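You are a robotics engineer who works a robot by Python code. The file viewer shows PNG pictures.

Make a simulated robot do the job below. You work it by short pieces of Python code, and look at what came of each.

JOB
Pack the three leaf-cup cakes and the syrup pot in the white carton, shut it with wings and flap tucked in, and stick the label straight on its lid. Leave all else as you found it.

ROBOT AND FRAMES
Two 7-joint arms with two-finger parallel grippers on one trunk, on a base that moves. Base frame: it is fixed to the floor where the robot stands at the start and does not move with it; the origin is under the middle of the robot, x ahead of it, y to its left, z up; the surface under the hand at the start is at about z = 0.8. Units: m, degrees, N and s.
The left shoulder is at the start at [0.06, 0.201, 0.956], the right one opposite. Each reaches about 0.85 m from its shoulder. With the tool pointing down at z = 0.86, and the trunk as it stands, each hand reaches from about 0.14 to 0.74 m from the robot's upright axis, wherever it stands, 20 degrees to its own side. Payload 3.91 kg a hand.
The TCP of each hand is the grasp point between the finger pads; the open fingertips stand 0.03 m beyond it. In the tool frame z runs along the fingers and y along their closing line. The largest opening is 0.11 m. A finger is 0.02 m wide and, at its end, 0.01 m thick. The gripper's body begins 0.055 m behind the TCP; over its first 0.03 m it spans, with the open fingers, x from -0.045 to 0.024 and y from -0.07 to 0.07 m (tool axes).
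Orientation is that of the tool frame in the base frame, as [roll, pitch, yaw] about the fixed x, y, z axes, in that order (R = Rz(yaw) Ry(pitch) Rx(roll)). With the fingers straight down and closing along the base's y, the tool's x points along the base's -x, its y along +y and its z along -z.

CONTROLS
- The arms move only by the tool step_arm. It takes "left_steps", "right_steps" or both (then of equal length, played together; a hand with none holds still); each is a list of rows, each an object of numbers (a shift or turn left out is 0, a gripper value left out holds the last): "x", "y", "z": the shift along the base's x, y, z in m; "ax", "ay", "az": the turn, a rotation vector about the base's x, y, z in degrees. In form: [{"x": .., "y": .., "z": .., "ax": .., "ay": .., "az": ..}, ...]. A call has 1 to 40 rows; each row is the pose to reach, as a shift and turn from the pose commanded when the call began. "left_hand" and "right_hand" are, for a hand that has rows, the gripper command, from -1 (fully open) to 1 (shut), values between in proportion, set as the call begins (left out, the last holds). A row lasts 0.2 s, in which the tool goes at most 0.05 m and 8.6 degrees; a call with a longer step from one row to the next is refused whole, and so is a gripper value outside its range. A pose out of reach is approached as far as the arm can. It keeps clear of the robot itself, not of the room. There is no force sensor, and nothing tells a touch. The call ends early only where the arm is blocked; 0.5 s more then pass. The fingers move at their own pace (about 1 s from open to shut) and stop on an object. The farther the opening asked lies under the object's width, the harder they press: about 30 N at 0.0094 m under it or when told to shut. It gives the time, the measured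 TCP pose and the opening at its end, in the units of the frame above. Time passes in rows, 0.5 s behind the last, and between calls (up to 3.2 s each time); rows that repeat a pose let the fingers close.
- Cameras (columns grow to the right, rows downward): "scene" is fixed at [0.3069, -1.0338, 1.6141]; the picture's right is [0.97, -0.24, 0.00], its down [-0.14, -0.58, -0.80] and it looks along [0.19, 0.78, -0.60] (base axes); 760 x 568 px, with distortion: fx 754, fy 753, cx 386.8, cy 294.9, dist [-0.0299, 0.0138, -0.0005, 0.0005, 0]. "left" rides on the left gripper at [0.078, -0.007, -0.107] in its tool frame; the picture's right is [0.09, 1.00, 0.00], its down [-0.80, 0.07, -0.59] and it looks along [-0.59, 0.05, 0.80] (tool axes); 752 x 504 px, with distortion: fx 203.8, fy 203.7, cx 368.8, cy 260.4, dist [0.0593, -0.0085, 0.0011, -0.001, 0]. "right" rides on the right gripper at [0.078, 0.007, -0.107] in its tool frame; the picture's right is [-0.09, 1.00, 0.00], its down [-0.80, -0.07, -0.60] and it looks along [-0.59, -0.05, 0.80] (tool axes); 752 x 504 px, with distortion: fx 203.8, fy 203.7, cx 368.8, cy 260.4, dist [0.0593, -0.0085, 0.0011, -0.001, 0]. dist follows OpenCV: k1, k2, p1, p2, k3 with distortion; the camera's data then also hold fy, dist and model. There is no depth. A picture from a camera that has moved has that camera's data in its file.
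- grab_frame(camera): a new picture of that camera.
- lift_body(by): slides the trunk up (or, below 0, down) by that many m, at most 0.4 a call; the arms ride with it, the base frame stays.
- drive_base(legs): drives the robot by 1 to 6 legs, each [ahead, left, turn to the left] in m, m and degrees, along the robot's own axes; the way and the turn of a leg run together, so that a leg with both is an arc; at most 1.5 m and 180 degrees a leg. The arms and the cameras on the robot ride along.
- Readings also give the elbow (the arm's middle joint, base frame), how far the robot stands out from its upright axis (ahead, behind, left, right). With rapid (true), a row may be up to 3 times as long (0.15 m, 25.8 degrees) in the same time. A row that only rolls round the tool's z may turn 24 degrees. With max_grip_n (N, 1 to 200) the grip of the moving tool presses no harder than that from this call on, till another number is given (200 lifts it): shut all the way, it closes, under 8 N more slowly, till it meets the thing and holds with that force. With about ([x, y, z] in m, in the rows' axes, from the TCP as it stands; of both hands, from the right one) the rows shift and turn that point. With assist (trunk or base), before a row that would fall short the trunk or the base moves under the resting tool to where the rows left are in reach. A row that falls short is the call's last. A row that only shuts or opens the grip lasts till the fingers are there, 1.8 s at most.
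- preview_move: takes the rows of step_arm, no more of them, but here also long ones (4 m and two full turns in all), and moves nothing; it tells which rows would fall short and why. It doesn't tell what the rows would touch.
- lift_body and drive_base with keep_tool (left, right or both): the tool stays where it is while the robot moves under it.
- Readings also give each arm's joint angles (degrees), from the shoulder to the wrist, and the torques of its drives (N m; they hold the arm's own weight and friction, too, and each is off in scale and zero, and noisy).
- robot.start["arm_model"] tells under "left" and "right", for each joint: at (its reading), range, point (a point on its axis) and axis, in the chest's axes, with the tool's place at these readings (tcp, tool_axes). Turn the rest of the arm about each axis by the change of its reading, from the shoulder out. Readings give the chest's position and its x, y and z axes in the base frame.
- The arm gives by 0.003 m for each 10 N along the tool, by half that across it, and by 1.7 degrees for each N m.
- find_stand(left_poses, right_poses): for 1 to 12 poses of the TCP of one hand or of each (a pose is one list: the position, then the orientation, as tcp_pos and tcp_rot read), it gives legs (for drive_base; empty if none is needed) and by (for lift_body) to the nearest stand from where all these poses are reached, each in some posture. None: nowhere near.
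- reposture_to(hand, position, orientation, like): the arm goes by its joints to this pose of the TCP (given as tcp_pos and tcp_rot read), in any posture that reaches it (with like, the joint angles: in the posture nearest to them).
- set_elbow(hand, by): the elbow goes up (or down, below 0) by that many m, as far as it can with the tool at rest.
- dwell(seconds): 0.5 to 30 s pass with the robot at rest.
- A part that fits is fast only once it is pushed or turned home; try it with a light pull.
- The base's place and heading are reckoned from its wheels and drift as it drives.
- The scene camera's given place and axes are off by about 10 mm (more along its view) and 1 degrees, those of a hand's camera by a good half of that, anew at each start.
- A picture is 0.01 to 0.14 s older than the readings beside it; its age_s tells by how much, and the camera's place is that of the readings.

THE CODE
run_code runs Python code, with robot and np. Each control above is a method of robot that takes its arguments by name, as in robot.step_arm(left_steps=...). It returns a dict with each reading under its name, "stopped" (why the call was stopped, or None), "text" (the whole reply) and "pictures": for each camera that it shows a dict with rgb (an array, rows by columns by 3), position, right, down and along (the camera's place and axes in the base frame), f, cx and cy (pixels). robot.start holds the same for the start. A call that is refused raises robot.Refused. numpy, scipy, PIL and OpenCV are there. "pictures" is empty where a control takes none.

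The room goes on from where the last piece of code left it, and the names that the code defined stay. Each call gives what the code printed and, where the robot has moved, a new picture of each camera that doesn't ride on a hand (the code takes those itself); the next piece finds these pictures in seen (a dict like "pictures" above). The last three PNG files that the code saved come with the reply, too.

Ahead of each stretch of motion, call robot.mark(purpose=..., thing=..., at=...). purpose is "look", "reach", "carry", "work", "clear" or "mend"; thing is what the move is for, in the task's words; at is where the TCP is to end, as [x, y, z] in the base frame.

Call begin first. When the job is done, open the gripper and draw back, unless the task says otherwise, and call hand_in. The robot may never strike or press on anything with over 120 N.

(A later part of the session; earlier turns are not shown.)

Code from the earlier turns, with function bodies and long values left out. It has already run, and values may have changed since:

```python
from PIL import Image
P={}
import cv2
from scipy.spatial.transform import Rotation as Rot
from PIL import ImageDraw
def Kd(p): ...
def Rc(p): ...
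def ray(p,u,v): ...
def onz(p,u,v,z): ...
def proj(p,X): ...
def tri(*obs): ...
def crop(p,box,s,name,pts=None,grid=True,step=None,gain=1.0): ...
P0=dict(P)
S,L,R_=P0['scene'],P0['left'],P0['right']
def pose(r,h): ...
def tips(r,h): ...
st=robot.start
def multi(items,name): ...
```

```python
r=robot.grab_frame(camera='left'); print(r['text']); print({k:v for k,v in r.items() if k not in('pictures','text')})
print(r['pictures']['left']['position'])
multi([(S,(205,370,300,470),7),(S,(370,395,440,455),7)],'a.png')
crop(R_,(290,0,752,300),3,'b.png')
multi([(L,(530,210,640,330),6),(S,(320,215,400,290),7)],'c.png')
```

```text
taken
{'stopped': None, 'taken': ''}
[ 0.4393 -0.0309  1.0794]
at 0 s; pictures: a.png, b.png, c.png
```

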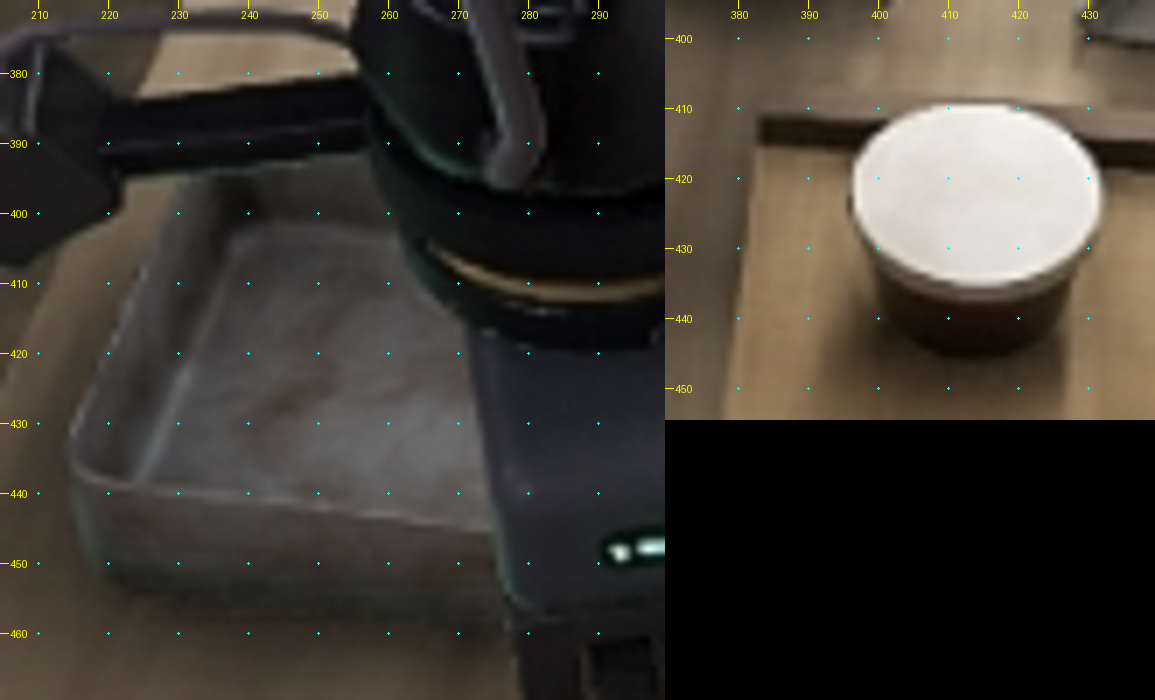

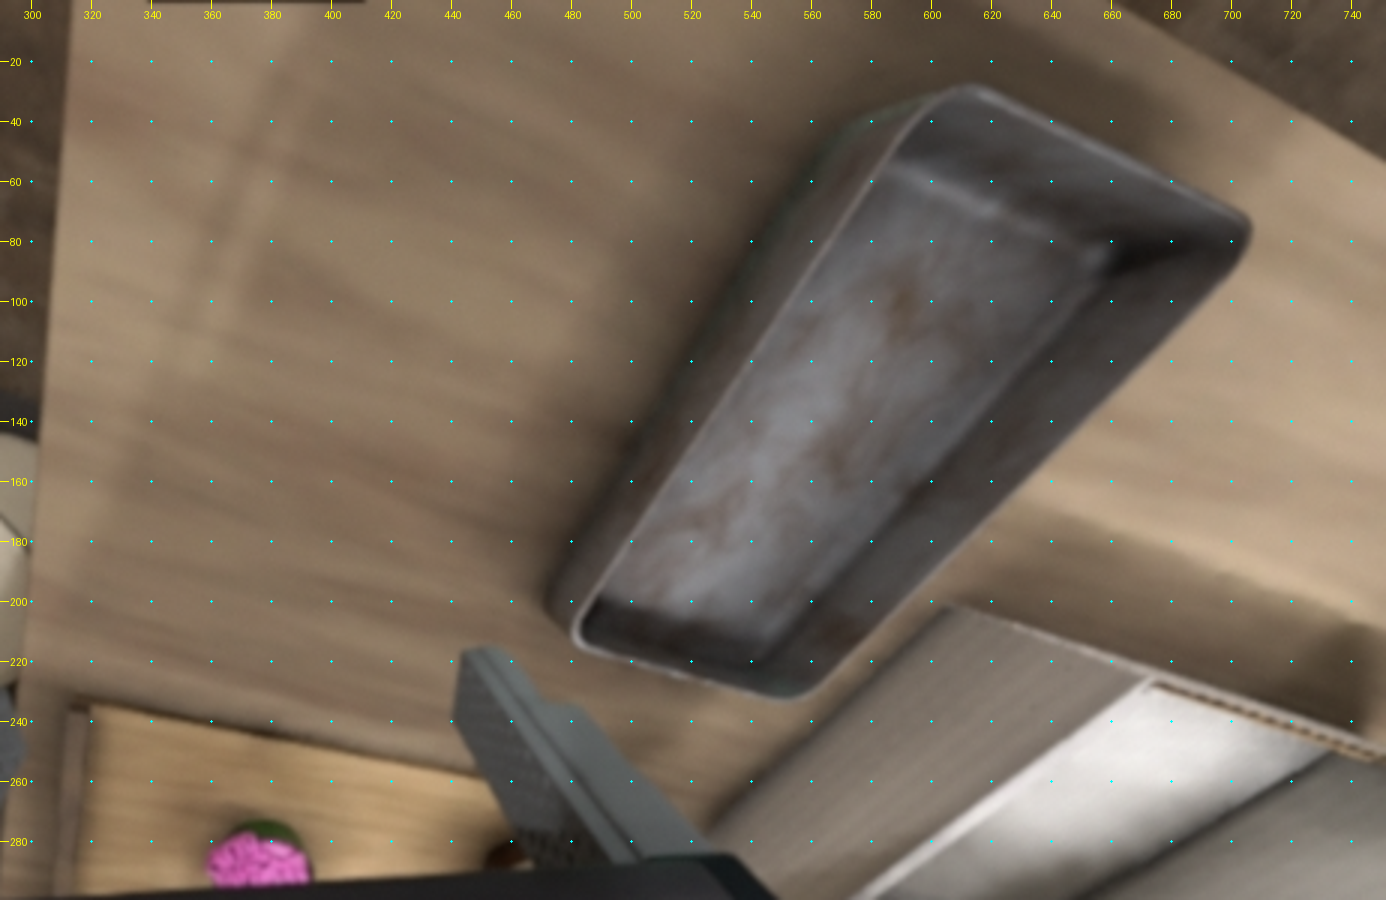

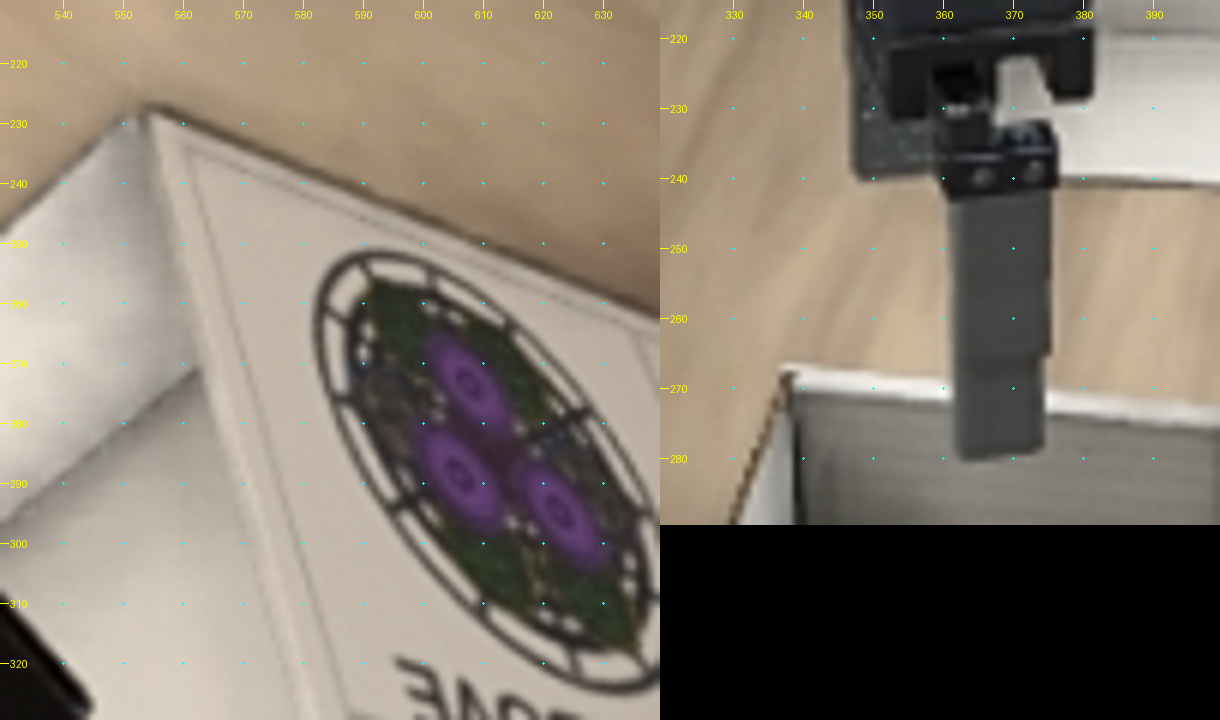

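```python
from scipy.optimize import least_squares
CAL={c:np.zeros(6) for c in('scene','left','right')}
def corr(p,c,d=None):
    d=CAL[c] if d is None else d
    R0=Rc(p); U,_,Vt=np.linalg.svd(R0); R0=U@Vt
    R1=R0@Rot.from_rotvec(d[3:]).as_matrix()
    q=dict(p); q['position']=np.array(p['position'])+R0@d[:3]; q['right'],q['down'],q['along']=R1.T; return q
def fproj(p,X):
    c=(np.atleast_2d(X)-p['position'])@Rc(p); x=c[:,0]/c[:,2];y=c[:,1]/c[:,2]
    k1,k2,p1,p2,k3=p['dist']; r2=x*x+y*y; g=1+k1*r2+k2*r2*r2
    return np.stack([p['f']*(x*g+2*p1*x*y+p2*(r2+2*x*x))+p['cx'],p['fy']*(y*g+p1*(r2+2*y*y)+2*p2*x*y)+p['cy']],1)
PAR={} # name:(init,prior sigma)
def par(n,v,s=None): PAR[n]=(np.atleast_1d(np.array(v,float)),s)
par('scene',np.zeros(6),np.array([.01,.01,.02,.017,.017,.017]))
par('left',np.zeros(6),np.array([.004,.004,.006,.01,.01,.01]))
par('right',np.zeros(6),np.array([.004,.004,.006,.01,.01,.01]))
par('tipz',.03,.003); par('z0',.8,.02)
par('box',[.5,-.08,-.35]); par('dim',[.15,.24,.065]); par('tw',.009); par('tf',.003,.001)
OBS=[] # (cam,pic,func,u,v,sig,tag) ; func->point or (A,B) line
def bx(v,a,b,h,k='box'):
    x,y,t=v[k]; return np.array([x+a*np.cos(t)-b*np.sin(t),y+a*np.sin(t)+b*np.cos(t),v['z0'][0]+h])
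def cor(sa,sb,sh,ia=0,ib=0,k='box'):
    return lambda v: bx(v,sa*(v['dim'][0]/2-ia*v['tf'][0]),sb*(v['dim'][1]/2-ib*v['tw'][0]),sh*v['dim'][2] if sh else ia*v['tf'][0],k)
def ob(c,p,f,u,v,s=1.,tag=''): OBS.append((c,p,f,u,v,s,tag))
def line(f,g): return lambda v:(f(v),g(v))
def tipf(r,h,sx,sy,o=0):
    t,Rm=pose(r,h); w=r[h+'_grip_width']/2
    return lambda v:t+Rm@np.array([sx*.01,sy*(w+o),v['tipz'][0]])
def solve(show=True):
    names=list(PAR); x0=np.concatenate([PAR[n][0] for n in names])
    def un(x):
        v={};i=0
        for n in names: k=len(PAR[n][0]); v[n]=x[i:i+k]; i+=k
        return v
    def res(x,det=False):
        v=un(x); out=[];cache={};D=[]
        for c,p,f,u,w,s,tag in OBS:
            if id(p) not in cache: cache[id(p)]=corr(p,c,v[c])
            q=cache[id(p)]; X=f(v)
            if isinstance(X,tuple):
                key=(id(p),u,w)
                if key not in UND:
                    K,d=Kd(p); UND[key]=cv2.undistortPointsIter(np.array([[[u,w]]],float),K,d,None,None,(3,100,1e-9))[0,0]
                n=np.cross((X[0]-q['position'])@Rc(q),(X[1]-q['position'])@Rc(q))
                e=np.array([n@np.r_[UND[key],1]/np.hypot(n[0],n[1])*q['f']])
            else: e=fproj(q,X)[0]-[u,w]
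            out.append(e/s); D.append((c,tag,u,w,np.round(e,1)))
        for n in names:
            if PAR[n][1] is not None: out.append((v[n]-PAR[n][0])/PAR[n][1])
        return D if det else np.concatenate(out)
    sol=least_squares(res,x0,x_scale=0.01,loss='soft_l1',f_scale=2.)
    v=un(sol.x); sd=un(np.sqrt(np.diag(np.linalg.pinv(sol.jac.T@sol.jac))))
    for c in CAL: CAL[c]=v[c].copy()
    if show:
        for d in res(sol.x,True):
            if np.abs(d[-1]).max()>1.5: print('res',d)
        for n in names: print(n,v[n],'+-',sd[n])
    return v
UND={}
# fingers
for sx,sy,u,v in[(1,-1,284.3,216.5),(-1,-1,287.5,240.5),(1,1,440.5,228.3),(-1,1,433.3,250)]: ob('left',L,tipf(st,'left',sx,sy),u,v,1.5,'tip')
for sx,sy,u,v in[(1,-1,291.3,228),(-1,-1,298.8,250.3),(1,1,443,216.3),(-1,1,440,239.7)]: ob('right',R_,tipf(st,'right',sx,sy),u,v,1.5,'tip')
ob('scene',S,tipf(st,'left',1,-1,.009),361.8,280.6,1,'tip');ob('scene',S,tipf(st,'left',-1,-1,.009),374.5,279,1,'tip');ob('scene',S,tipf(st,'left',1,1),347.5,240.4,1,'tip')
ob('scene',S,tipf(st,'right',1,-1,.009),297.7,527.2,1.5,'tip');ob('scene',S,tipf(st,'right',-1,-1,.009),315.6,524,1.5,'tip')
FLt,FRt,BLt,BRt=cor(-1,1,1),cor(-1,-1,1),cor(1,1,1),cor(1,-1,1)
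FLb,FRb,BLb,BRb=cor(-1,1,0),cor(-1,-1,0),cor(1,1,0),cor(1,-1,0)
ob('scene',S,FLt,336.7,266.7,1,'FLt');ob('left',L,FLt,453.8,182.5,1,'FLt');ob('left',L,FRt,164.7,1.5,1.5,'FRt');ob('right',R_,FRt,672,224.5,2,'FRt')
ob('right',R_,FRb,607,201,2,'FRb');ob('scene',S,BRt,403.7,361,1,'BRt');ob('scene',S,BRb,402.5,394.5,1,'BRb')
ob('left',L,line(FRt,BRt),176.5,208,1,'Rtop');ob('left',L,line(FLt,BLt),381,282,1,'Ltop')
ob('scene',S,line(FRt,BRt),320,353,1,'Rtop');ob('scene',S,line(FRb,BRb),330,387,1,'Rbot');ob('scene',S,line(FLt,BLt),400,272.5,1,'Ltop')
ob('right',R_,line(FRt,BRt),570,301,2,'Rtop');ob('right',R_,line(FRb,BRb),527,273,2,'Rbot')
ob('left',L,cor(1,1,0,1,1),373,251,1,'BLin');ob('left',L,cor(1,-1,0,1,1),225,192,1,'BRin');ob('right',R_,cor(1,1,0,1,1),633,311,2,'BLin')
ob('scene',S,cor(-1,1,0,1,1),339.5,300,1,'FLin')
ob('left',L,cor(1,1,1,1,1),375,281.5,1.5,'BLtin');ob('left',L,cor(1,-1,1,1,1),187,212,1.5,'BRtin')
ob('left',L,line(cor(-1,-1,1,1,1),cor(1,-1,1,1,1)),182.5,30,1,'Rtin')
ob('left',L,line(cor(-1,-1,0,1,1),cor(1,-1,0,1,1)),235.5,60,1,'Rbin');ob('left',L,line(cor(-1,1,0,1,1),cor(1,1,0,1,1)),422,171,1,'Lbin')
par('pot',[.53,-.32,.84])
ob('scene',S,lambda v:v['pot'],414,422,1,'pot');ob('left',L,lambda v:v['pot'],98,181.5,2,'pot')
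par('tin',[.27,-.28,.84]); ob('scene',S,lambda v:v['tin'],215,436.5,2,'tin');ob('right',R_,lambda v:v['tin'],612,28,3,'tin')
par('tin2',[.37,-.23,.84]); ob('left',L,lambda v:v['tin2'],116,45,3,'tin2');ob('right',R_,lambda v:v['tin2'],555,231,3,'tin2')
par('rail',[.5,-.26,.82]); ob('scene',S,lambda v:v['rail'],382.7,411.2,1,'rail');ob('left',L,lambda v:v['rail'],148,150,2,'rail')
V=solve()
print(np.degrees(V['box'][2]))
```

```text
res ('right', 'FRt', 672, 224.5, array([2.1, 1.4]))
res ('right', 'BLin', 633, 311, array([-2.2, -0.5]))
scene [ 0.0104 -0.0084 -0.0116  0.0098 -0.0016 -0.0142] +- [0.0058 0.0071 0.0063 0.0058 0.0049 0.0063]
left [0.0007 0.0001 0.0045 0.0051 0.0114 0.0062] +- [0.0014 0.0017 0.0022 0.0063 0.0073 0.0048]
right [ 0.0016  0.0005  0.0034 -0.0028 -0.0001  0.0059] +- [0.0011 0.0018 0.0023 0.0074 0.0048 0.0048]
tipz [0.0294] +- [0.0023]
z0 [0.8003] +- [0.003]
box [ 0.5177 -0.076  -0.3762] +- [0.001  0.0011 0.005 ]
dim [0.1494 0.233  0.07  ] +- [0.0012 0.0014 0.0013]
tw [0.0097] +- [0.0007]
tf [0.003] +- [0.0008]
pot [ 0.5367 -0.3053  0.8357] +- [0.0017 0.0021 0.0032]
tin [ 0.2533 -0.2451  0.8085] +- [0.003  0.0247 0.0291]
tin2 [ 0.4255 -0.227   0.8321] +- [0.002  0.0024 0.0038]
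rail [ 0.5026 -0.256   0.817 ] +- [0.0016 0.002  0.0032]
-21.553872330225598
at 0 s; pictures: none, as the robot has not moved
```

```python
par('lid',[np.radians(92)]); par('lidL',.148,.004); par('lidW',.105); par('flapL',.05); par('flapW',.09); par('wingL',.05)
def lidp(v,s,b,key='lid',k='box'):
    ph=v[key][0]; return bx(v,v['dim'][0]/2-0.0015-s*np.cos(ph),b,v['dim'][2]+s*np.sin(ph),k)
ob('left',L,lambda v:(lidp(v,0,-v['lidW'][0]),lidp(v,.1,-v['lidW'][0])),60,286,2,'wingcrease')
ob('left',L,lambda v:(lidp(v,0,-v['lidW'][0]),lidp(v,.1,-v['lidW'][0])),140,240,2,'wingcrease')
ob('left',L,lambda v:(lidp(v,v['lidL'][0],0),lidp(v,v['lidL'][0],.1)),0,349,2,'flapcrease')
ob('left',L,lambda v:(lidp(v,v['lidL'][0],0),lidp(v,v['lidL'][0],.1)),110,366,2,'flapcrease')
ob('right',R_,lambda v:(lidp(v,0,-v['lidW'][0]),lidp(v,.1,-v['lidW'][0])),640,410,2,'wingcrease')
ob('right',R_,lambda v:(lidp(v,0,-v['lidW'][0]),lidp(v,.1,-v['lidW'][0])),600,369,2,'wingcrease')
ob('scene',S,lambda v:lidp(v,v['lidL'][0]+v['flapL'][0],v['flapW'][0]),423.5,179,1,'flapL')
ob('scene',S,lambda v:lidp(v,v['lidL'][0]+v['flapL'][0],-v['flapW'][0]),409,239,3,'flapR')
ob('scene',S,lambda v:lidp(v,v['lidL'][0],-v['lidW'][0]),407.5,277,1,'lidR')
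V=solve()
print(np.degrees(V['lid']))
Sc,Lc,Rcc=corr(S,'scene'),corr(L,'left'),corr(R_,'right')
def onplane(p,u,v,P_,n):
    o,r=ray(p,u,v); return o+r*((P_-o)@n)/(r@n)
o=lidp(V,0,0); es=lidp(V,1,0)-o; eb=lidp(V,0,1)-o; n=np.cross(es,eb)
for nm,p,pts in [('L',Lc,[(177,210),(140,208),(100,208),(50,210),(20,213),(0,218),(0,349),(40,355),(0,318),(380,283),(395,299)]),('R',Rcc,[(680,349),(752,388),(650,442),(690,466),(752,500)]),('S',Sc,[(423.5,179),(426,204),(424.5,206),(409,239),(407.5,277),(400.5,320),(400,350),(401.5,359),(425,245),(421,275)])]:
    for u,v in pts:
        X=onplane(p,u,v,o,n)-o; print(nm,u,v,'s %.3f b %.3f'%(X@es,X@eb))
crop(R_,(600,380,752,504),6,'a.png')
```

```text
res ('right', 'FRt', 672, 224.5, array([1.9, 1.4]))
res ('right', 'Rbot', 527, 273, array([1.6]))
res ('left', 'BLin', 373, 251, array([0.1, 1.6]))
res ('right', 'BLin', 633, 311, array([-2.2, -0.3]))
scene [ 0.0092 -0.0018 -0.0058  0.015  -0.0009 -0.0141] +- [0.0055 0.0059 0.0055 0.005  0.0047 0.006 ]
left [0.0015 0.0008 0.0038 0.0071 0.0076 0.0038] +- [0.0013 0.0017 0.0022 0.0062 0.0067 0.0046]
right [ 0.0015  0.0004  0.0033 -0.0041  0.0007  0.0054] +- [0.0011 0.0018 0.0022 0.0071 0.0047 0.0041]
tipz [0.0293] +- [0.0023]
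z0 [0.8016] +- [0.0029]
box [ 0.5172 -0.0766 -0.3763] +- [0.001  0.0011 0.0047]
dim [0.1491 0.2335 0.0694] +- [0.0012 0.0014 0.0013]
tw [0.0099] +- [0.0007]
tf [0.0029] +- [0.0008]
pot [ 0.5359 -0.306   0.8371] +- [0.0016 0.002  0.0031]
tin [ 0.2539 -0.2475  0.8116] +- [0.0028 0.023  0.0272]
tin2 [ 0.425  -0.2279  0.8334] +- [0.002  0.0024 0.0037]
rail [ 0.5021 -0.2567  0.8184] +- [0.0016 0.002  0.0031]
lid [1.5765] +- [0.0108]
lidL [0.1443] +- [0.0012]
lidW [0.1052] +- [0.0015]
flapL [0.0556] +- [0.0029]
flapW [0.0905] +- [0.0045]
wingL [-0.2384] +- [0.]
[90.3269]
L 177 210 s 0.003 b -0.115
L 140 208 s 0.018 b -0.132
L 100 208 s 0.034 b -0.146
L 50 210 s 0.052 b -0.159
L 20 213 s 0.063 b -0.164
L 0 218 s 0.072 b -0.165
L 0 349 s 0.144 b -0.093
L 40 355 s 0.144 b -0.080
L 0 318 s 0.131 b -0.107
L 380 283 s -0.000 b 0.116
L 395 299 s 0.020 b 0.137
R 680 349 s 0.004 b 0.108
R 752 388 s 0.050 b 0.166
R 650 442 s 0.131 b -0.128
R 690 466 s 0.144 b -0.104
R 752 500 s 0.162 b -0.064
S 423.5 179 s 0.199 b 0.092
S 426 204 s 0.111 b 0.170
S 424.5 206 s 0.124 b 0.140
S 409 239 s 0.204 b -0.096
S 407.5 277 s 0.140 b -0.096
S 400.5 320 s 0.118 b -0.168
S 400 350 s 0.059 b -0.161
S 401.5 359 s 0.021 b -0.136
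S 425 245 s 0.010 b 0.198
S 421 275 s -0.019 b 0.142
at 0 s; pictures: a.png
```

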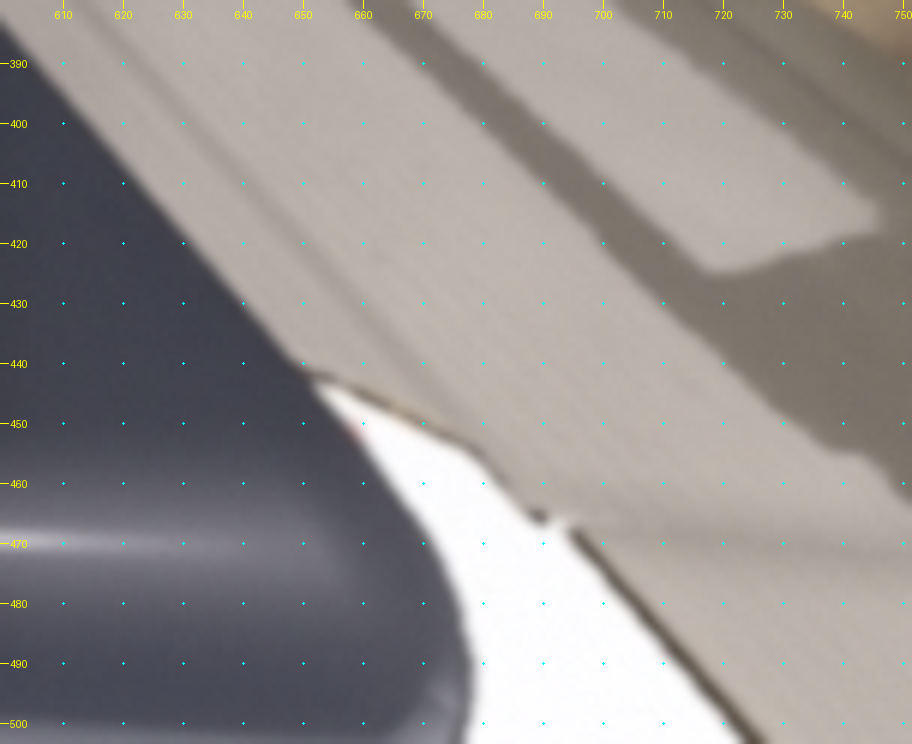

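```python
z0=V['z0'][0]
def tob(X,k='box'):
    x,y,t=V[k]; d=np.array(X)-[x,y,V['z0'][0]]; return np.array([d[0]*np.cos(t)+d[1]*np.sin(t),-d[0]*np.sin(t)+d[1]*np.cos(t),d[2]])
def show(nm,X): print(nm,X,'box',tob(X))
for nm,u,v in [('signFR',428.5,398.5),('signBR',553,416),('signBL',555,266),('sign2 BR',448,243),('tray c',382.5,415),('tray c2',517,424),('tray L low',364,568),('wall',645,400),('wall2',617,240),('edge',140,568),('edge',290,250)]:
    show(nm,onz(Sc,u,v,z0+(0.01 if 'tray' in nm else 0)))
for z in(.83,.836,.842):
  print(z)
  for nm,u0,u1,v in[('pot',396,431.8,422),('white',457,495.5,442.5),('pink',404.8,446.8,508),('green',465.2,509,529)]:
    A,B=onz(Sc,u0,v,z),onz(Sc,u1,v,z); print(nm,(A+B)/2,np.linalg.norm(A-B).round(4))
for z in(.86,.88,.9,.92):
    Q=np.array([onz(Sc,u,v,z) for u,v in[(550,467.3),(640.8,477.4),(648.5,527),(552,515.6)]])
    print(z,Q.ravel(),[np.linalg.norm(Q[i]-Q[(i+1)%4]).round(4) for i in range(4)])
print('pink',tri((Sc,425,507),(Rcc,376,290)))
crop(S,(395,415,520,560),9,'a.png')
crop(S,(540,450,680,568),9,'b.png',gain=1.3)
```

```text
signFR [ 0.5808 -0.229   0.8016] box [ 0.1151 -0.1184 -0.    ]
signBR [ 0.7547 -0.3071  0.8016] box [ 0.3056 -0.1271  0.    ]
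signBL [0.9231 0.0739 0.8016] box [0.3222 0.2891 0.    ]
sign2 BR [0.7429 0.1992 0.8016] box [0.1086 0.3394 0.    ]
tray c [ 0.5008 -0.258   0.8116] box [ 0.0514 -0.1747  0.01  ]
tray c2 [ 0.6906 -0.3196  0.8116] box [ 0.2506 -0.1623  0.01  ]
tray L low [ 0.4204 -0.5069  0.8116] box [ 0.0681 -0.4357  0.01  ]
wall [ 0.9093 -0.3065  0.8016] box [ 0.4492 -0.0698 -0.    ]
wall2 [1.0882 0.1365 0.8016] box [0.4528 0.408  0.    ]
edge [ 0.1527 -0.4404  0.8016] box [-0.2053 -0.4723  0.    ]
edge [0.4257 0.2411 0.8016] box [-0.2018  0.2618  0.    ]
0.83
pot [ 0.5377 -0.2994  0.83  ] 0.0518
white [ 0.613  -0.3572  0.83  ] 0.0542
pink [ 0.5134 -0.4505  0.83  ] 0.0539
green [ 0.5795 -0.4987  0.83  ] 0.0549
0.836
pot [ 0.536 -0.305  0.836] 0.0514
white [ 0.6107 -0.3623  0.836 ] 0.0538
pink [ 0.5119 -0.455   0.836 ] 0.0535
green [ 0.5775 -0.5028  0.836 ] 0.0545
0.842
pot [ 0.5343 -0.3107  0.842 ] 0.051
white [ 0.6085 -0.3675  0.842 ] 0.0534
pink [ 0.5104 -0.4594  0.842 ] 0.0531
green [ 0.5755 -0.5069  0.842 ] 0.0541
0.86 [ 0.6819 -0.446   0.86    0.7902 -0.4882  0.86    0.7615 -0.5606  0.86
  0.6537 -0.5184  0.86  ] [np.float64(0.1162), np.float64(0.0779), np.float64(0.1157), np.float64(0.0777)]
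0.88 [ 0.6722 -0.4616  0.88    0.7777 -0.5028  0.88    0.7497 -0.5732  0.88
  0.6448 -0.5321  0.88  ] [np.float64(0.1132), np.float64(0.0758), np.float64(0.1126), np.float64(0.0757)]
0.9 [ 0.6626 -0.4772  0.9     0.7651 -0.5173  0.9     0.7379 -0.5858  0.9
  0.6359 -0.5459  0.9   ] [np.float64(0.1101), np.float64(0.0738), np.float64(0.1096), np.float64(0.0736)]
0.92 [ 0.6529 -0.4929  0.92    0.7526 -0.5318  0.92    0.7262 -0.5985  0.92
  0.627  -0.5596  0.92  ] [np.float64(0.107), np.float64(0.0717), np.float64(0.1066), np.float64(0.0716)]
pink (array([ 0.5114, -0.4508,  0.8304]), [0.0018, 0.0018])
at 0 s; pictures: a.png, b.png
```

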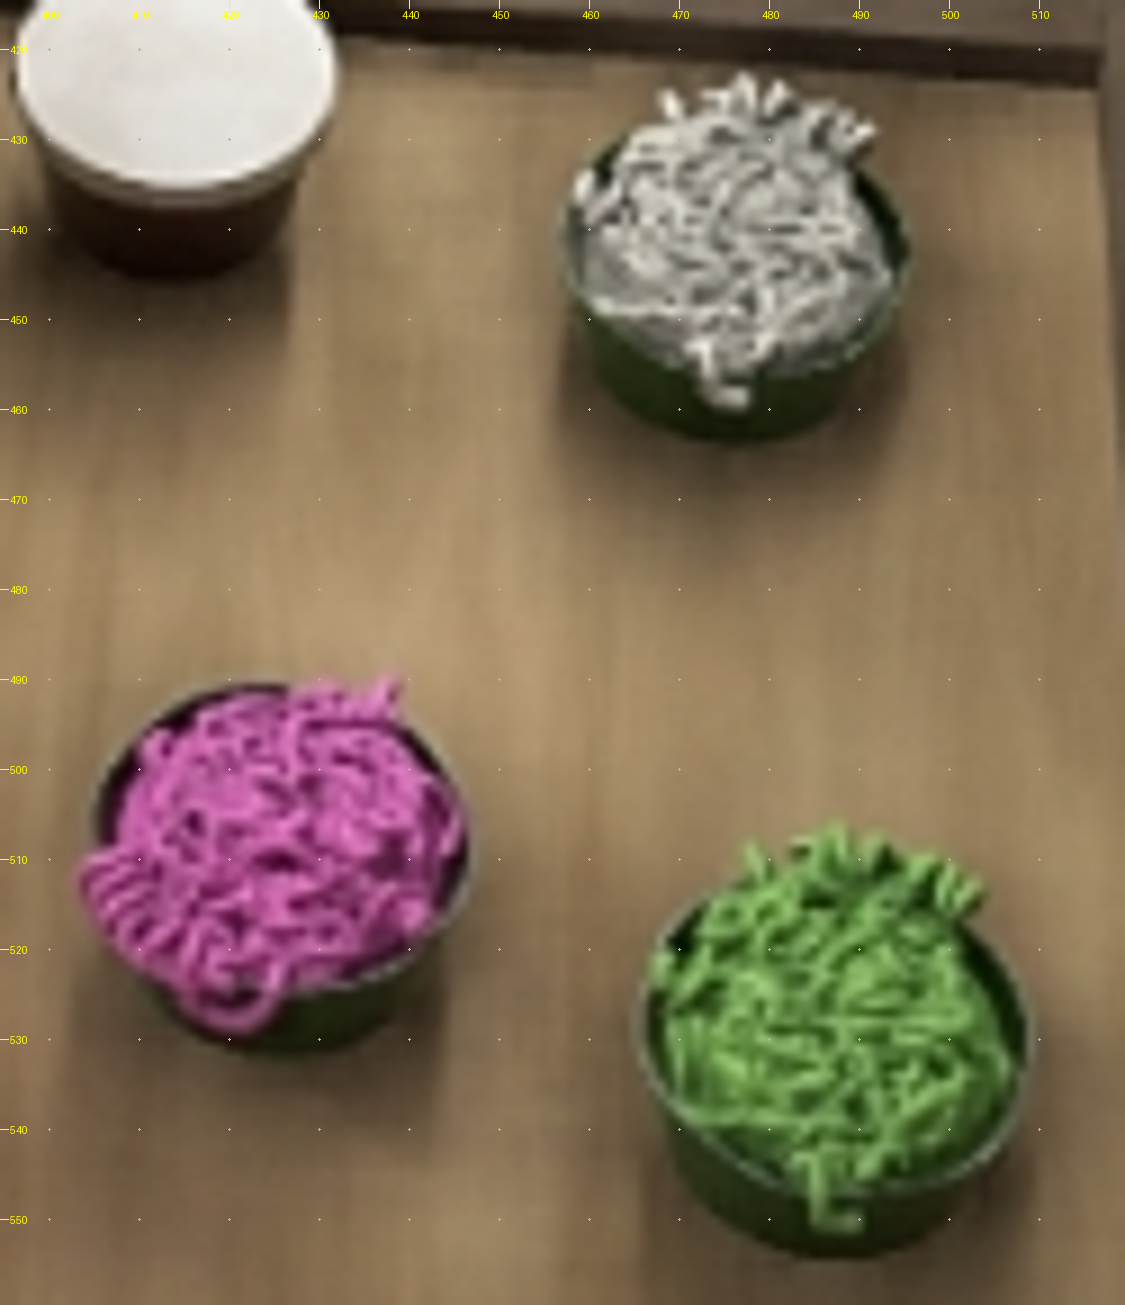

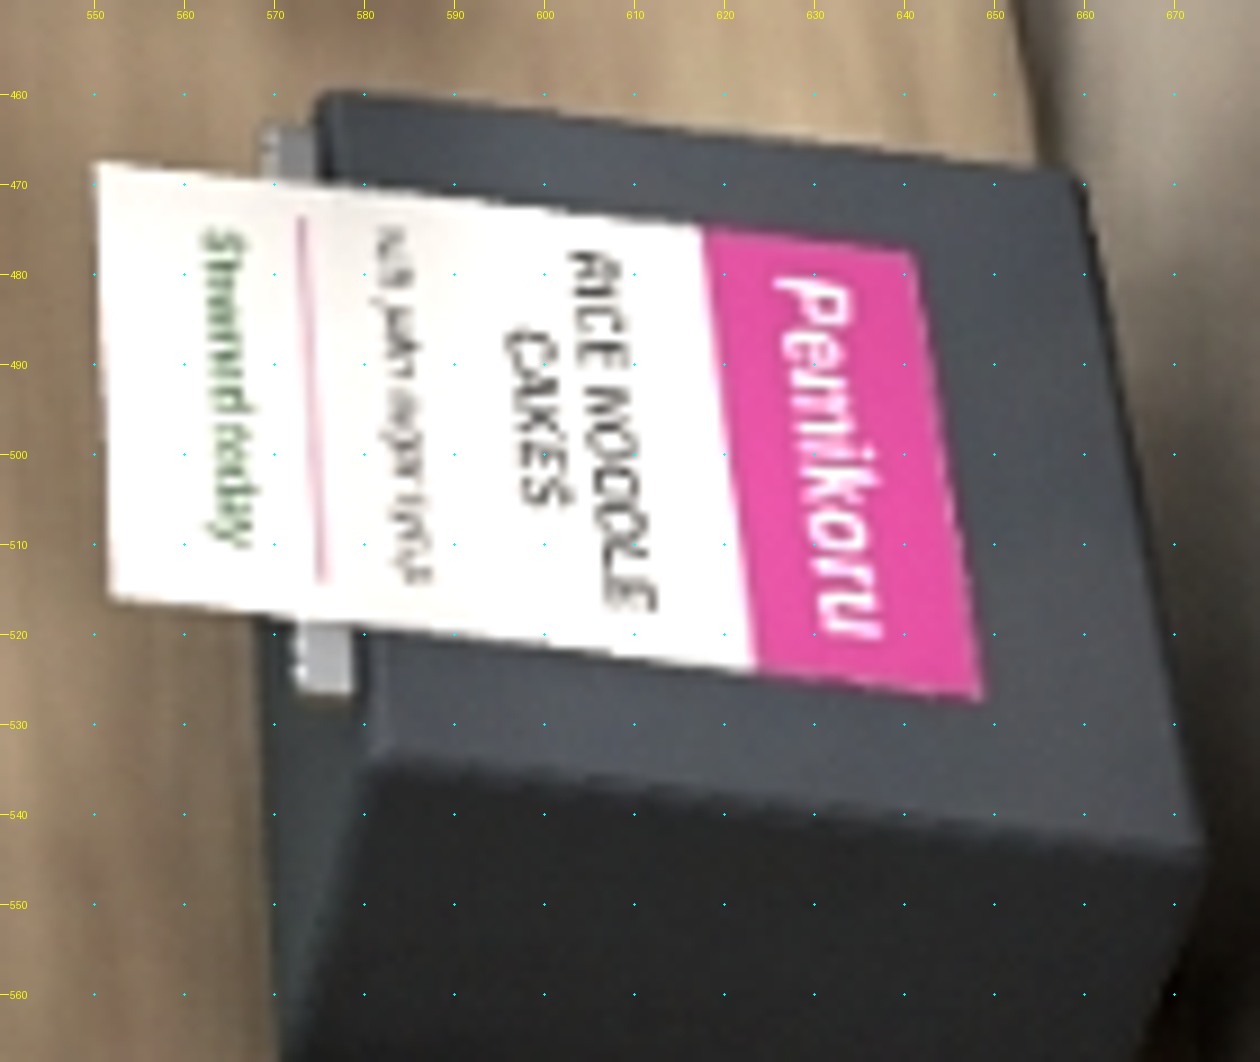

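```python
th=V['box'][2]; ea=np.array([np.cos(th),np.sin(th),0]); eb=np.array([-np.sin(th),np.cos(th),0]); ez=np.array([0,0,1.])
C0=np.array([V['box'][0],V['box'][1],z0])
def fromb(a,b,h): return C0+a*ea+b*eb+h*ez
print('cam',tob(Sc['position']))
for z in(1.1,1.15,1.2,1.25,1.3,1.35):
    print(z,tob(onz(Sc,490,224,z)),tob(onz(Sc,492,203,z)),tob(onz(Sc,507,0,z)),tob(onz(Sc,760,249,z)))
# sign top corner: in the plane of its right side
for u,v in[(551,270),(551,231),(490,215),(457,255)]:
    print(u,v,tob(onplane(Sc,u,v,fromb(.115,-.12,0),eb)), tob(onplane(Sc,u,v,fromb(.115,.28,0),eb)))
crop(S,(420,190,760,420),4,'a.png')
print(tob([0,0,.8]),tob([.06,.201,.956]),tob([.06,-.201,.956]))
for nm,X in[('pot',[.536,-.305,.836]),('white',[.612,-.359,.832]),('pink',[.513,-.452,.832]),('green',[.579,-.5,.832]),('label',[.65,-.51,.9]),('tin',[.425,-.228,.833]),('tin',[.254,-.2475,.83])]: show(nm,X)
```

```text
cam [ 0.1658 -0.9698  0.8174]
1.1 [ 0.1816 -0.0811  0.2984] [ 0.1824 -0.0224  0.2984] [0.1856 1.059  0.2984] [ 0.531  -0.0868  0.2984]
1.15 [ 0.1801 -0.1667  0.3484] [ 0.1808 -0.1137  0.3484] [0.1837 0.8635 0.3484] [ 0.4959 -0.1719  0.3484]
1.2 [ 0.1786 -0.2523  0.3984] [ 0.1792 -0.2049  0.3984] [0.1818 0.6681 0.3984] [ 0.4607 -0.2569  0.3984]
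1.25 [ 0.177  -0.3379  0.4484] [ 0.1776 -0.2962  0.4484] [0.1799 0.4727 0.4484] [ 0.4255 -0.342   0.4484]
1.3 [ 0.1755 -0.4236  0.4984] [ 0.176  -0.3874  0.4984] [0.178  0.2773 0.4984] [ 0.3903 -0.427   0.4984]
1.35 [ 0.174  -0.5092  0.5484] [ 0.1744 -0.4787  0.5484] [0.1761 0.0818 0.5484] [ 0.3551 -0.5121  0.5484]
551 270 [ 0.2671 -0.12    0.2588] [ 0.3148  0.28   -0.0042]
551 231 [ 0.259  -0.12    0.3183] [0.3028 0.28   0.0833]
490 215 [ 0.1797 -0.12    0.3343] [0.1863 0.28   0.1069]
457 255 [ 0.1417 -0.12    0.2693] [0.1304 0.28   0.0113]
[-0.5091 -0.1188 -0.0016] [-0.5272  0.0902  0.1544] [-0.3795 -0.2837  0.1544]
pot [0.536, -0.305, 0.836] box [ 0.1014 -0.2055  0.0344]
white [0.612, -0.359, 0.832] box [ 0.192  -0.2278  0.0304]
pink [0.513, -0.452, 0.832] box [ 0.1341 -0.3507  0.0304]
green [0.579, -0.5, 0.832] box [ 0.2131 -0.3711  0.0304]
label [0.65, -0.51, 0.9] box [ 0.2828 -0.3543  0.0984]
tin [0.425, -0.228, 0.833] box [-0.0301 -0.1747  0.0314]
tin [0.254, -0.2475, 0.83] box [-0.182  -0.2557  0.0284]
at 0 s; pictures: a.png
```

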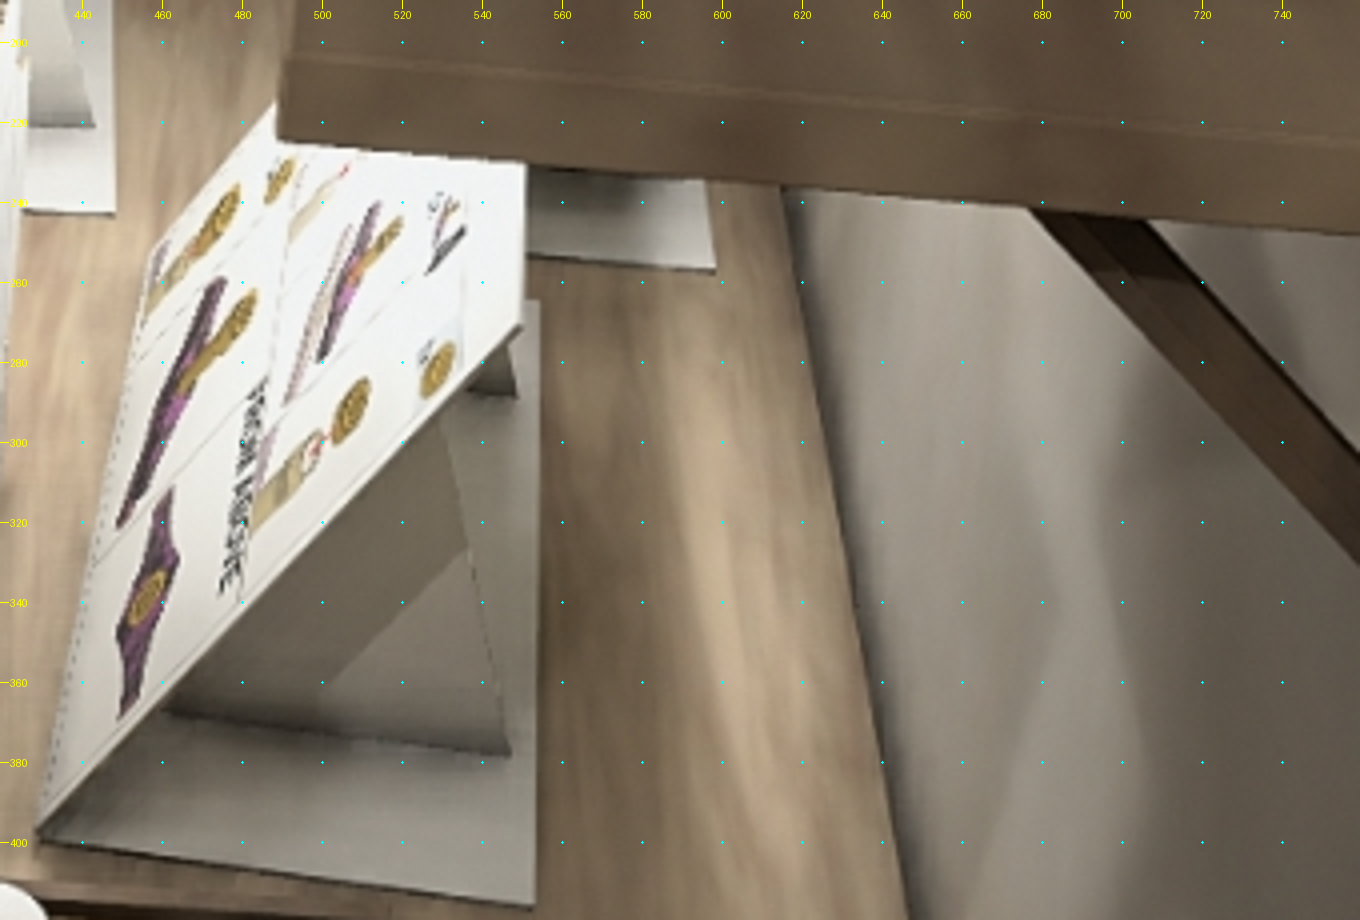

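```python
from scipy.spatial.transform import Slerp
from scipy.interpolate import PchipInterpolator
from scipy.spatial import cKDTree
RB=np.array([ea,eb,ez]).T
def Rz(d): return Rot.from_euler('z',d,degrees=True).as_matrix()
def Ry(d): return Rot.from_euler('y',d,degrees=True).as_matrix()
def Rx(d): return Rot.from_euler('x',d,degrees=True).as_matrix()
DOWN=np.diag([-1.,1,-1])
def ori(yaw=0,tilt=0,roll=0): return RB@Rz(yaw)@Ry(-tilt)@DOWN@Rz(roll)   # tilt: fingers point toward +a
def W(a,b,h,yaw=0,tilt=0,roll=0): return (fromb(a,b,h),ori(yaw,tilt,roll))
CMD={h:pose(st,h) for h in('left','right')}
GW={'left':.11,'right':.11}
def dense(wps,n=400):
    Pp=np.array([w[0] for w in wps]); Rr=Rot.from_matrix([w[1] for w in wps])
    da=np.degrees((Rr[1:]*Rr[:-1].inv()).magnitude()); dp=np.linalg.norm(np.diff(Pp,axis=0),axis=1)
    t=np.r_[0,np.cumsum(np.maximum(np.maximum(dp/.05,da/8.6),1e-4))]
    tt=np.linspace(0,t[-1],n)
    return PchipInterpolator(t,Pp)(tt),Slerp(t,Rr)(tt)
def nrows(wps,v=.04,w=7.5):
    p,r=dense(wps); c=np.maximum(np.linalg.norm(np.diff(p,axis=0),axis=1)/v,np.degrees((r[1:]*r[:-1].inv()).magnitude())/w)
    return p,r,np.r_[0,np.cumsum(c+1e-9)]
def path(h,wps,v=.04,w=7.5,n=None,start=None):
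    p,r,c=nrows([start or CMD[h]]+list(wps),v,w)
    def prof(n):
        k=np.arange(n)+.5; sp=np.minimum(1,np.minimum((k+.4)/2.0,(n-k+.1)/2.5)); return sp
    if n is None:
        n=1
        while prof(n).sum()<c[-1]: n+=1
    u=np.cumsum(prof(n)); u=u/u[-1]*c[-1]
    idx=np.interp(u,c,np.arange(len(c))); sl=Slerp(np.arange(len(c)),r)
    return [(np.array([np.interp(i,np.arange(len(c)),p[:,k]) for k in range(3)]),sl(i).as_matrix()) for i in idx]
def rows(h,ps,start=None):
    p0,R0=start or CMD[h]; out=[]
    for p,Rm in ps:
        d=p-p0; rv=np.degrees(Rot.from_matrix(Rm@R0.T).as_rotvec())
        out.append(dict(zip(('x','y','z','ax','ay','az'),[round(float(x),5) for x in np.r_[d,rv]])))
    return out
def report(r):
    global LAST
    LAST=r
    print('t',r.get('time_s'),'stopped',r['stopped'])
    for h in('left','right'):
        p,Rm=pose(r,h); print(h,'box',tob(p),'err',(p-CMD[h][0])@RB,'ang %.1f'%np.degrees(Rot.from_matrix(Rm@CMD[h][1].T).magnitude()),'w',r[h+'_grip_width'],r[h+'_joint angles'])
def go(left=None,right=None,lw=None,rw=None,**kw):
    a={}
    n=max(len(left or []),len(right or []))
    for h,ps,w in(('left',left,lw),('right',right,rw)):
        if ps is None and w is not None: ps=[CMD[h]]
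        if ps is None: continue
        ps=list(ps)+[ps[-1]]*(n-len(ps)); a[h+'_steps']=rows(h,ps)
        if w is not None: a[h+'_hand']=float(np.clip(1-2*w/.11,-1,1)); GW[h]=w
    r=robot.step_arm(**a,**kw)
    for h,ps in(('left',left),('right',right)):
        if ps: CMD[h]=ps[-1]
    report(r)
    if r['stopped']: print(r['text']); raise RuntimeError('stopped')
    return r
def prev(left=None,right=None):
    a={}; n=max(len(left or []),len(right or []))
    for h,ps in(('left',left),('right',right)):
        if ps: a[h+'_steps']=rows(h,list(ps)+[ps[-1]]*(n-len(ps)))
    print(robot.preview_move(**a)['text'])
def mark(purpose,thing,p): robot.mark(purpose=purpose,thing=thing,at=[round(float(x),4) for x in p])
# ---- clearance model
def hand_boxes(w):
    B=[]
    for s in(-1,1):
        B.append(('tip',[0,s*(w/2+.005),.017],[.01,.005,.013])); B.append(('fing',[0,s*(w/2+.0075),-.025],[.0105,.0075,.03]))
    B+=[('body',[0,0,-.087],[.024,.07,.032]),('back',[-.033,0,-.095],[.012,.035,.035]),('flange',[0,0,-.14],[.038,.038,.025]),('cam',[.086,0,-.117],[.023,.026,.023]),('stalk',[.05,0,-.125],[.03,.01,.012]),('wrist',[0,0,-.205],[.048,.048,.048])]
    return B
def grid(c,hs,st=.006):
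    ax=[np.linspace(-x,x,max(2,int(2*x/st)+1)) if x>0 else np.zeros(1) for x in hs]
    g=np.stack(np.meshgrid(*ax),-1).reshape(-1,3); m=(np.abs(np.abs(g)-hs)<1e-9).any(1); return g[m]+c
from matplotlib.path import Path as MP
```

```text
Traceback (most recent call last):
  File "code10", line 75, in <module>
    from matplotlib.path import Path as MP
ModuleNotFoundError: No module named 'matplotlib'
at 0 s; pictures: none, as the robot has not moved
```

```python
WING=np.array([(0.003,0),(0.018,0.027),(0.034,0.041),(0.052,0.054),(0.063,0.059),(0.072,0.061),(0.118,0.062),(0.131,0.023),(0.137,0.005),(.137,0)])
AH,HH,LL,LW,FL,FW=0.073,0.0694,0.1443,0.1052,0.055,0.099
def lidax(ph): ph=np.radians(ph); return np.array([-np.cos(ph),0,np.sin(ph)]),np.array([-np.sin(ph),0,-np.cos(ph)])  # s, d(inside) in box axes
def lidpt(s,b,d,ph): es,ed=lidax(ph); return np.array([AH,0,HH])+np.multiply.outer(s,es)+np.multiply.outer(d,ed)+np.multiply.outer(b,[0,1,0])
def wingpt(s,r,side,ang,ph): a=np.radians(ang); return lidpt(s,side*(LW+r*np.cos(a)),r*np.sin(a),ph)
def flappt(r,b,psi,ph): a=np.radians(psi); return lidpt(LL+r*np.cos(a),b,r*np.sin(a),ph)
def mesh(x0,x1,y0,y1,st=.004):
    g=np.meshgrid(np.linspace(x0,x1,int(abs(x1-x0)/st)+2),np.linspace(y0,y1,int(abs(y1-y0)/st)+2)); return g[0].ravel(),g[1].ravel()
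STATE=dict(ph=90,wl=0,wr=0,psi=0)
def bxs(a0,a1,b0,b1,h0,h1,st=.006): return grid(np.array([a0+a1,b0+b1,h0+h1])/2,np.array([a1-a0,b1-b0,h1-h0])/2,st)
FIX={}
s_,b_=mesh(0,1,-.12,.28,.02); s_,b_=mesh(0,.3,-.12,.28,.006); FIX['sign']=np.c_[.115+s_*.5,b_,s_*.866]
s_,b_=mesh(0,.3,.339,.74,.008); FIX['sign2']=np.c_[-.085+s_*.5,b_,s_*.866]
FIX['shelf']=bxs(.176,.45,-.5,.5,.415,.45,.012); FIX['tin']=bxs(-.19,-.028,-.262,-.168,0,.034)
a_,b_=mesh(-.2,.45,-.55,.4,.008); FIX['table']=np.c_[a_,b_,0*a_]
FIX['disp']=bxs(.305,.415,-.41,-.30,0,.1)
FIX['walls']=np.vstack([bxs(-.0746,-.0716,-.117,.117,0,HH,.004),bxs(.0716,.0746,-.117,.117,0,HH,.004),bxs(-.0746,.0746,.107,.117,0,HH,.004),bxs(-.0746,.0746,-.117,-.107,0,HH,.004)])
def obst(ph,wl,wr,psi):
    O={}
    s,b=mesh(0,LL,-LW,LW); O['lid']=lidpt(s,b,0*s,ph)
    s,r=mesh(0,.137,0,.062); m=r<=np.interp(s,WING[:-1,0],WING[:-1,1]); s,r=s[m],r[m]
    O['wl']=wingpt(s,r,1,wl,ph); O['wr']=wingpt(s,r,-1,wr,ph)
    r,b=mesh(0,FL,-FW,FW); O['flap']=flappt(r,b,psi,ph); return O
def clear(ps,w,state=None,skip=(),lim=.02,extra=None,held=None):
    best={}
    for i,(p,Rm) in enumerate(ps):
        stt=state[i] if isinstance(state,list) else (state or STATE)
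        if i==0 or isinstance(state,list): O={**FIX,**obst(**stt),**(extra or {})}
        pb=tob(p); Rb=RB.T@Rm
        for on,X in O.items():
            Y=X-pb; Y=Y[np.einsum('ij,ij->i',Y,Y)<.1]@Rb
            if not len(Y): continue
            for nm,c,hs in hand_boxes(w)+(held or []):
                if (nm,on) in skip or on in skip: continue
                q=np.abs(Y-c)-hs; d=(np.linalg.norm(np.maximum(q,0),axis=1)+np.minimum(q.max(1),0)).min()
                if d<lim and d<best.get((nm,on),(9,))[0]: best[(nm,on)]=(round(float(d),4),i)
    print('clear',sorted([(v,k) for k,v in best.items()]))
# wing grip: tilt t in wing plane; grip point of finger tips at (s,r)
def winggrip(side,ang,ph=90,t=30,s=.103,r=.040,back=0.):
    es,ed=lidax(ph); a=np.radians(ang); er=side*np.cos(a)*np.array([0,1,0])+np.sin(a)*ed; t=np.radians(t)
    z=-es*np.cos(t)-er*np.sin(t); x=er*np.cos(t)-es*np.sin(t); Rb=np.array([x,np.cross(z,x),z]).T
    return fromb(*(wingpt(s,r,side,ang,ph)-(.03+back)*z)),RB@Rb
for t in(20,30,40):
  print(t)
  for ang in(0,90,125,140):
    clear([winggrip(1,ang,t=t,s=.098,r=.032)],.003,dict(ph=90,wl=ang,wr=0,psi=0),skip=[('tip','wl'),('fing','wl')],lim=.03)
Lwait=winggrip(1,0,t=30,s=.098,r=.032,back=.07)
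print(tob(Lwait[0]))
pl=path('left',[W(-.02,.15,.23,-45,15),W(.03,.19,.25,-80,27),Lwait]); clear(pl,.08,lim=.03)
pr=path('right',[W(.115,-.351,.11,0,15)],n=len(pl)); clear(pr,.08,lim=.03); print(len(pl))
prev(pl,pr)
```

```text
20
clear [((0.0227, 0), ('tip', 'lid')), ((0.0267, 0), ('back', 'flap'))]
clear [((0.0205, 0), ('back', 'flap')), ((0.0226, 0), ('tip', 'lid'))]
clear [((-0.0037, 0), ('body', 'flap')), ((-0.0007, 0), ('back', 'flap')), ((0.012, 0), ('tip', 'lid')), ((0.0157, 0), ('fing', 'lid')), ((0.0205, 0), ('fing', 'flap')), ((0.0267, 0), ('tip', 'flap'))]
clear [((-0.0177, 0), ('body', 'flap')), ((-0.0056, 0), ('back', 'flap')), ((0.0058, 0), ('tip', 'lid')), ((0.0073, 0), ('fing', 'lid')), ((0.0113, 0), ('fing', 'flap')), ((0.0218, 0), ('tip', 'flap')), ((0.0254, 0), ('body', 'lid'))]
30
clear [((0.0224, 0), ('cam', 'sign2')), ((0.0234, 0), ('tip', 'lid'))]
clear [((0.0234, 0), ('tip', 'lid'))]
clear [((0.004, 0), ('body', 'flap')), ((0.0111, 0), ('back', 'flap')), ((0.0127, 0), ('tip', 'lid')), ((0.0196, 0), ('fing', 'lid')), ((0.026, 0), ('fing', 'flap')), ((0.0298, 0), ('tip', 'flap'))]
clear [((-0.0107, 0), ('body', 'flap')), ((-0.0005, 0), ('back', 'flap')), ((0.0066, 0), ('tip', 'lid')), ((0.0103, 0), ('fing', 'lid')), ((0.0163, 0), ('fing', 'flap')), ((0.0171, 0), ('body', 'lid')), ((0.0238, 0), ('tip', 'flap'))]
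40
clear [((0.0094, 0), ('cam', 'sign2')), ((0.0244, 0), ('tip', 'lid'))]
clear [((0.0244, 0), ('tip', 'lid'))]
clear [((0.0134, 0), ('tip', 'lid')), ((0.0158, 0), ('body', 'flap')), ((0.0234, 0), ('fing', 'lid')), ((0.0253, 0), ('back', 'flap'))]
clear [((-0.0049, 0), ('body', 'flap')), ((0.0071, 0), ('tip', 'lid')), ((0.0088, 0), ('back', 'flap')), ((0.0132, 0), ('body', 'lid')), ((0.0132, 0), ('fing', 'lid')), ((0.0213, 0), ('fing', 'flap')), ((0.0266, 0), ('tip', 'flap'))]
[0.073  0.1872 0.254 ]
clear [((0.0235, 17), ('cam', 'sign2'))]
clear []
18
left hand would fall short: row 16, 17, 18 (row 16: joint 6 at its end (1 is at the shoulder); short by 0.005 m and 2.0 degrees; the last pose is in reach with the trunk moved by 0.15 m; with assist the robot looks for a place from which the rows are in reach)
at 0 s; pictures: scene
```

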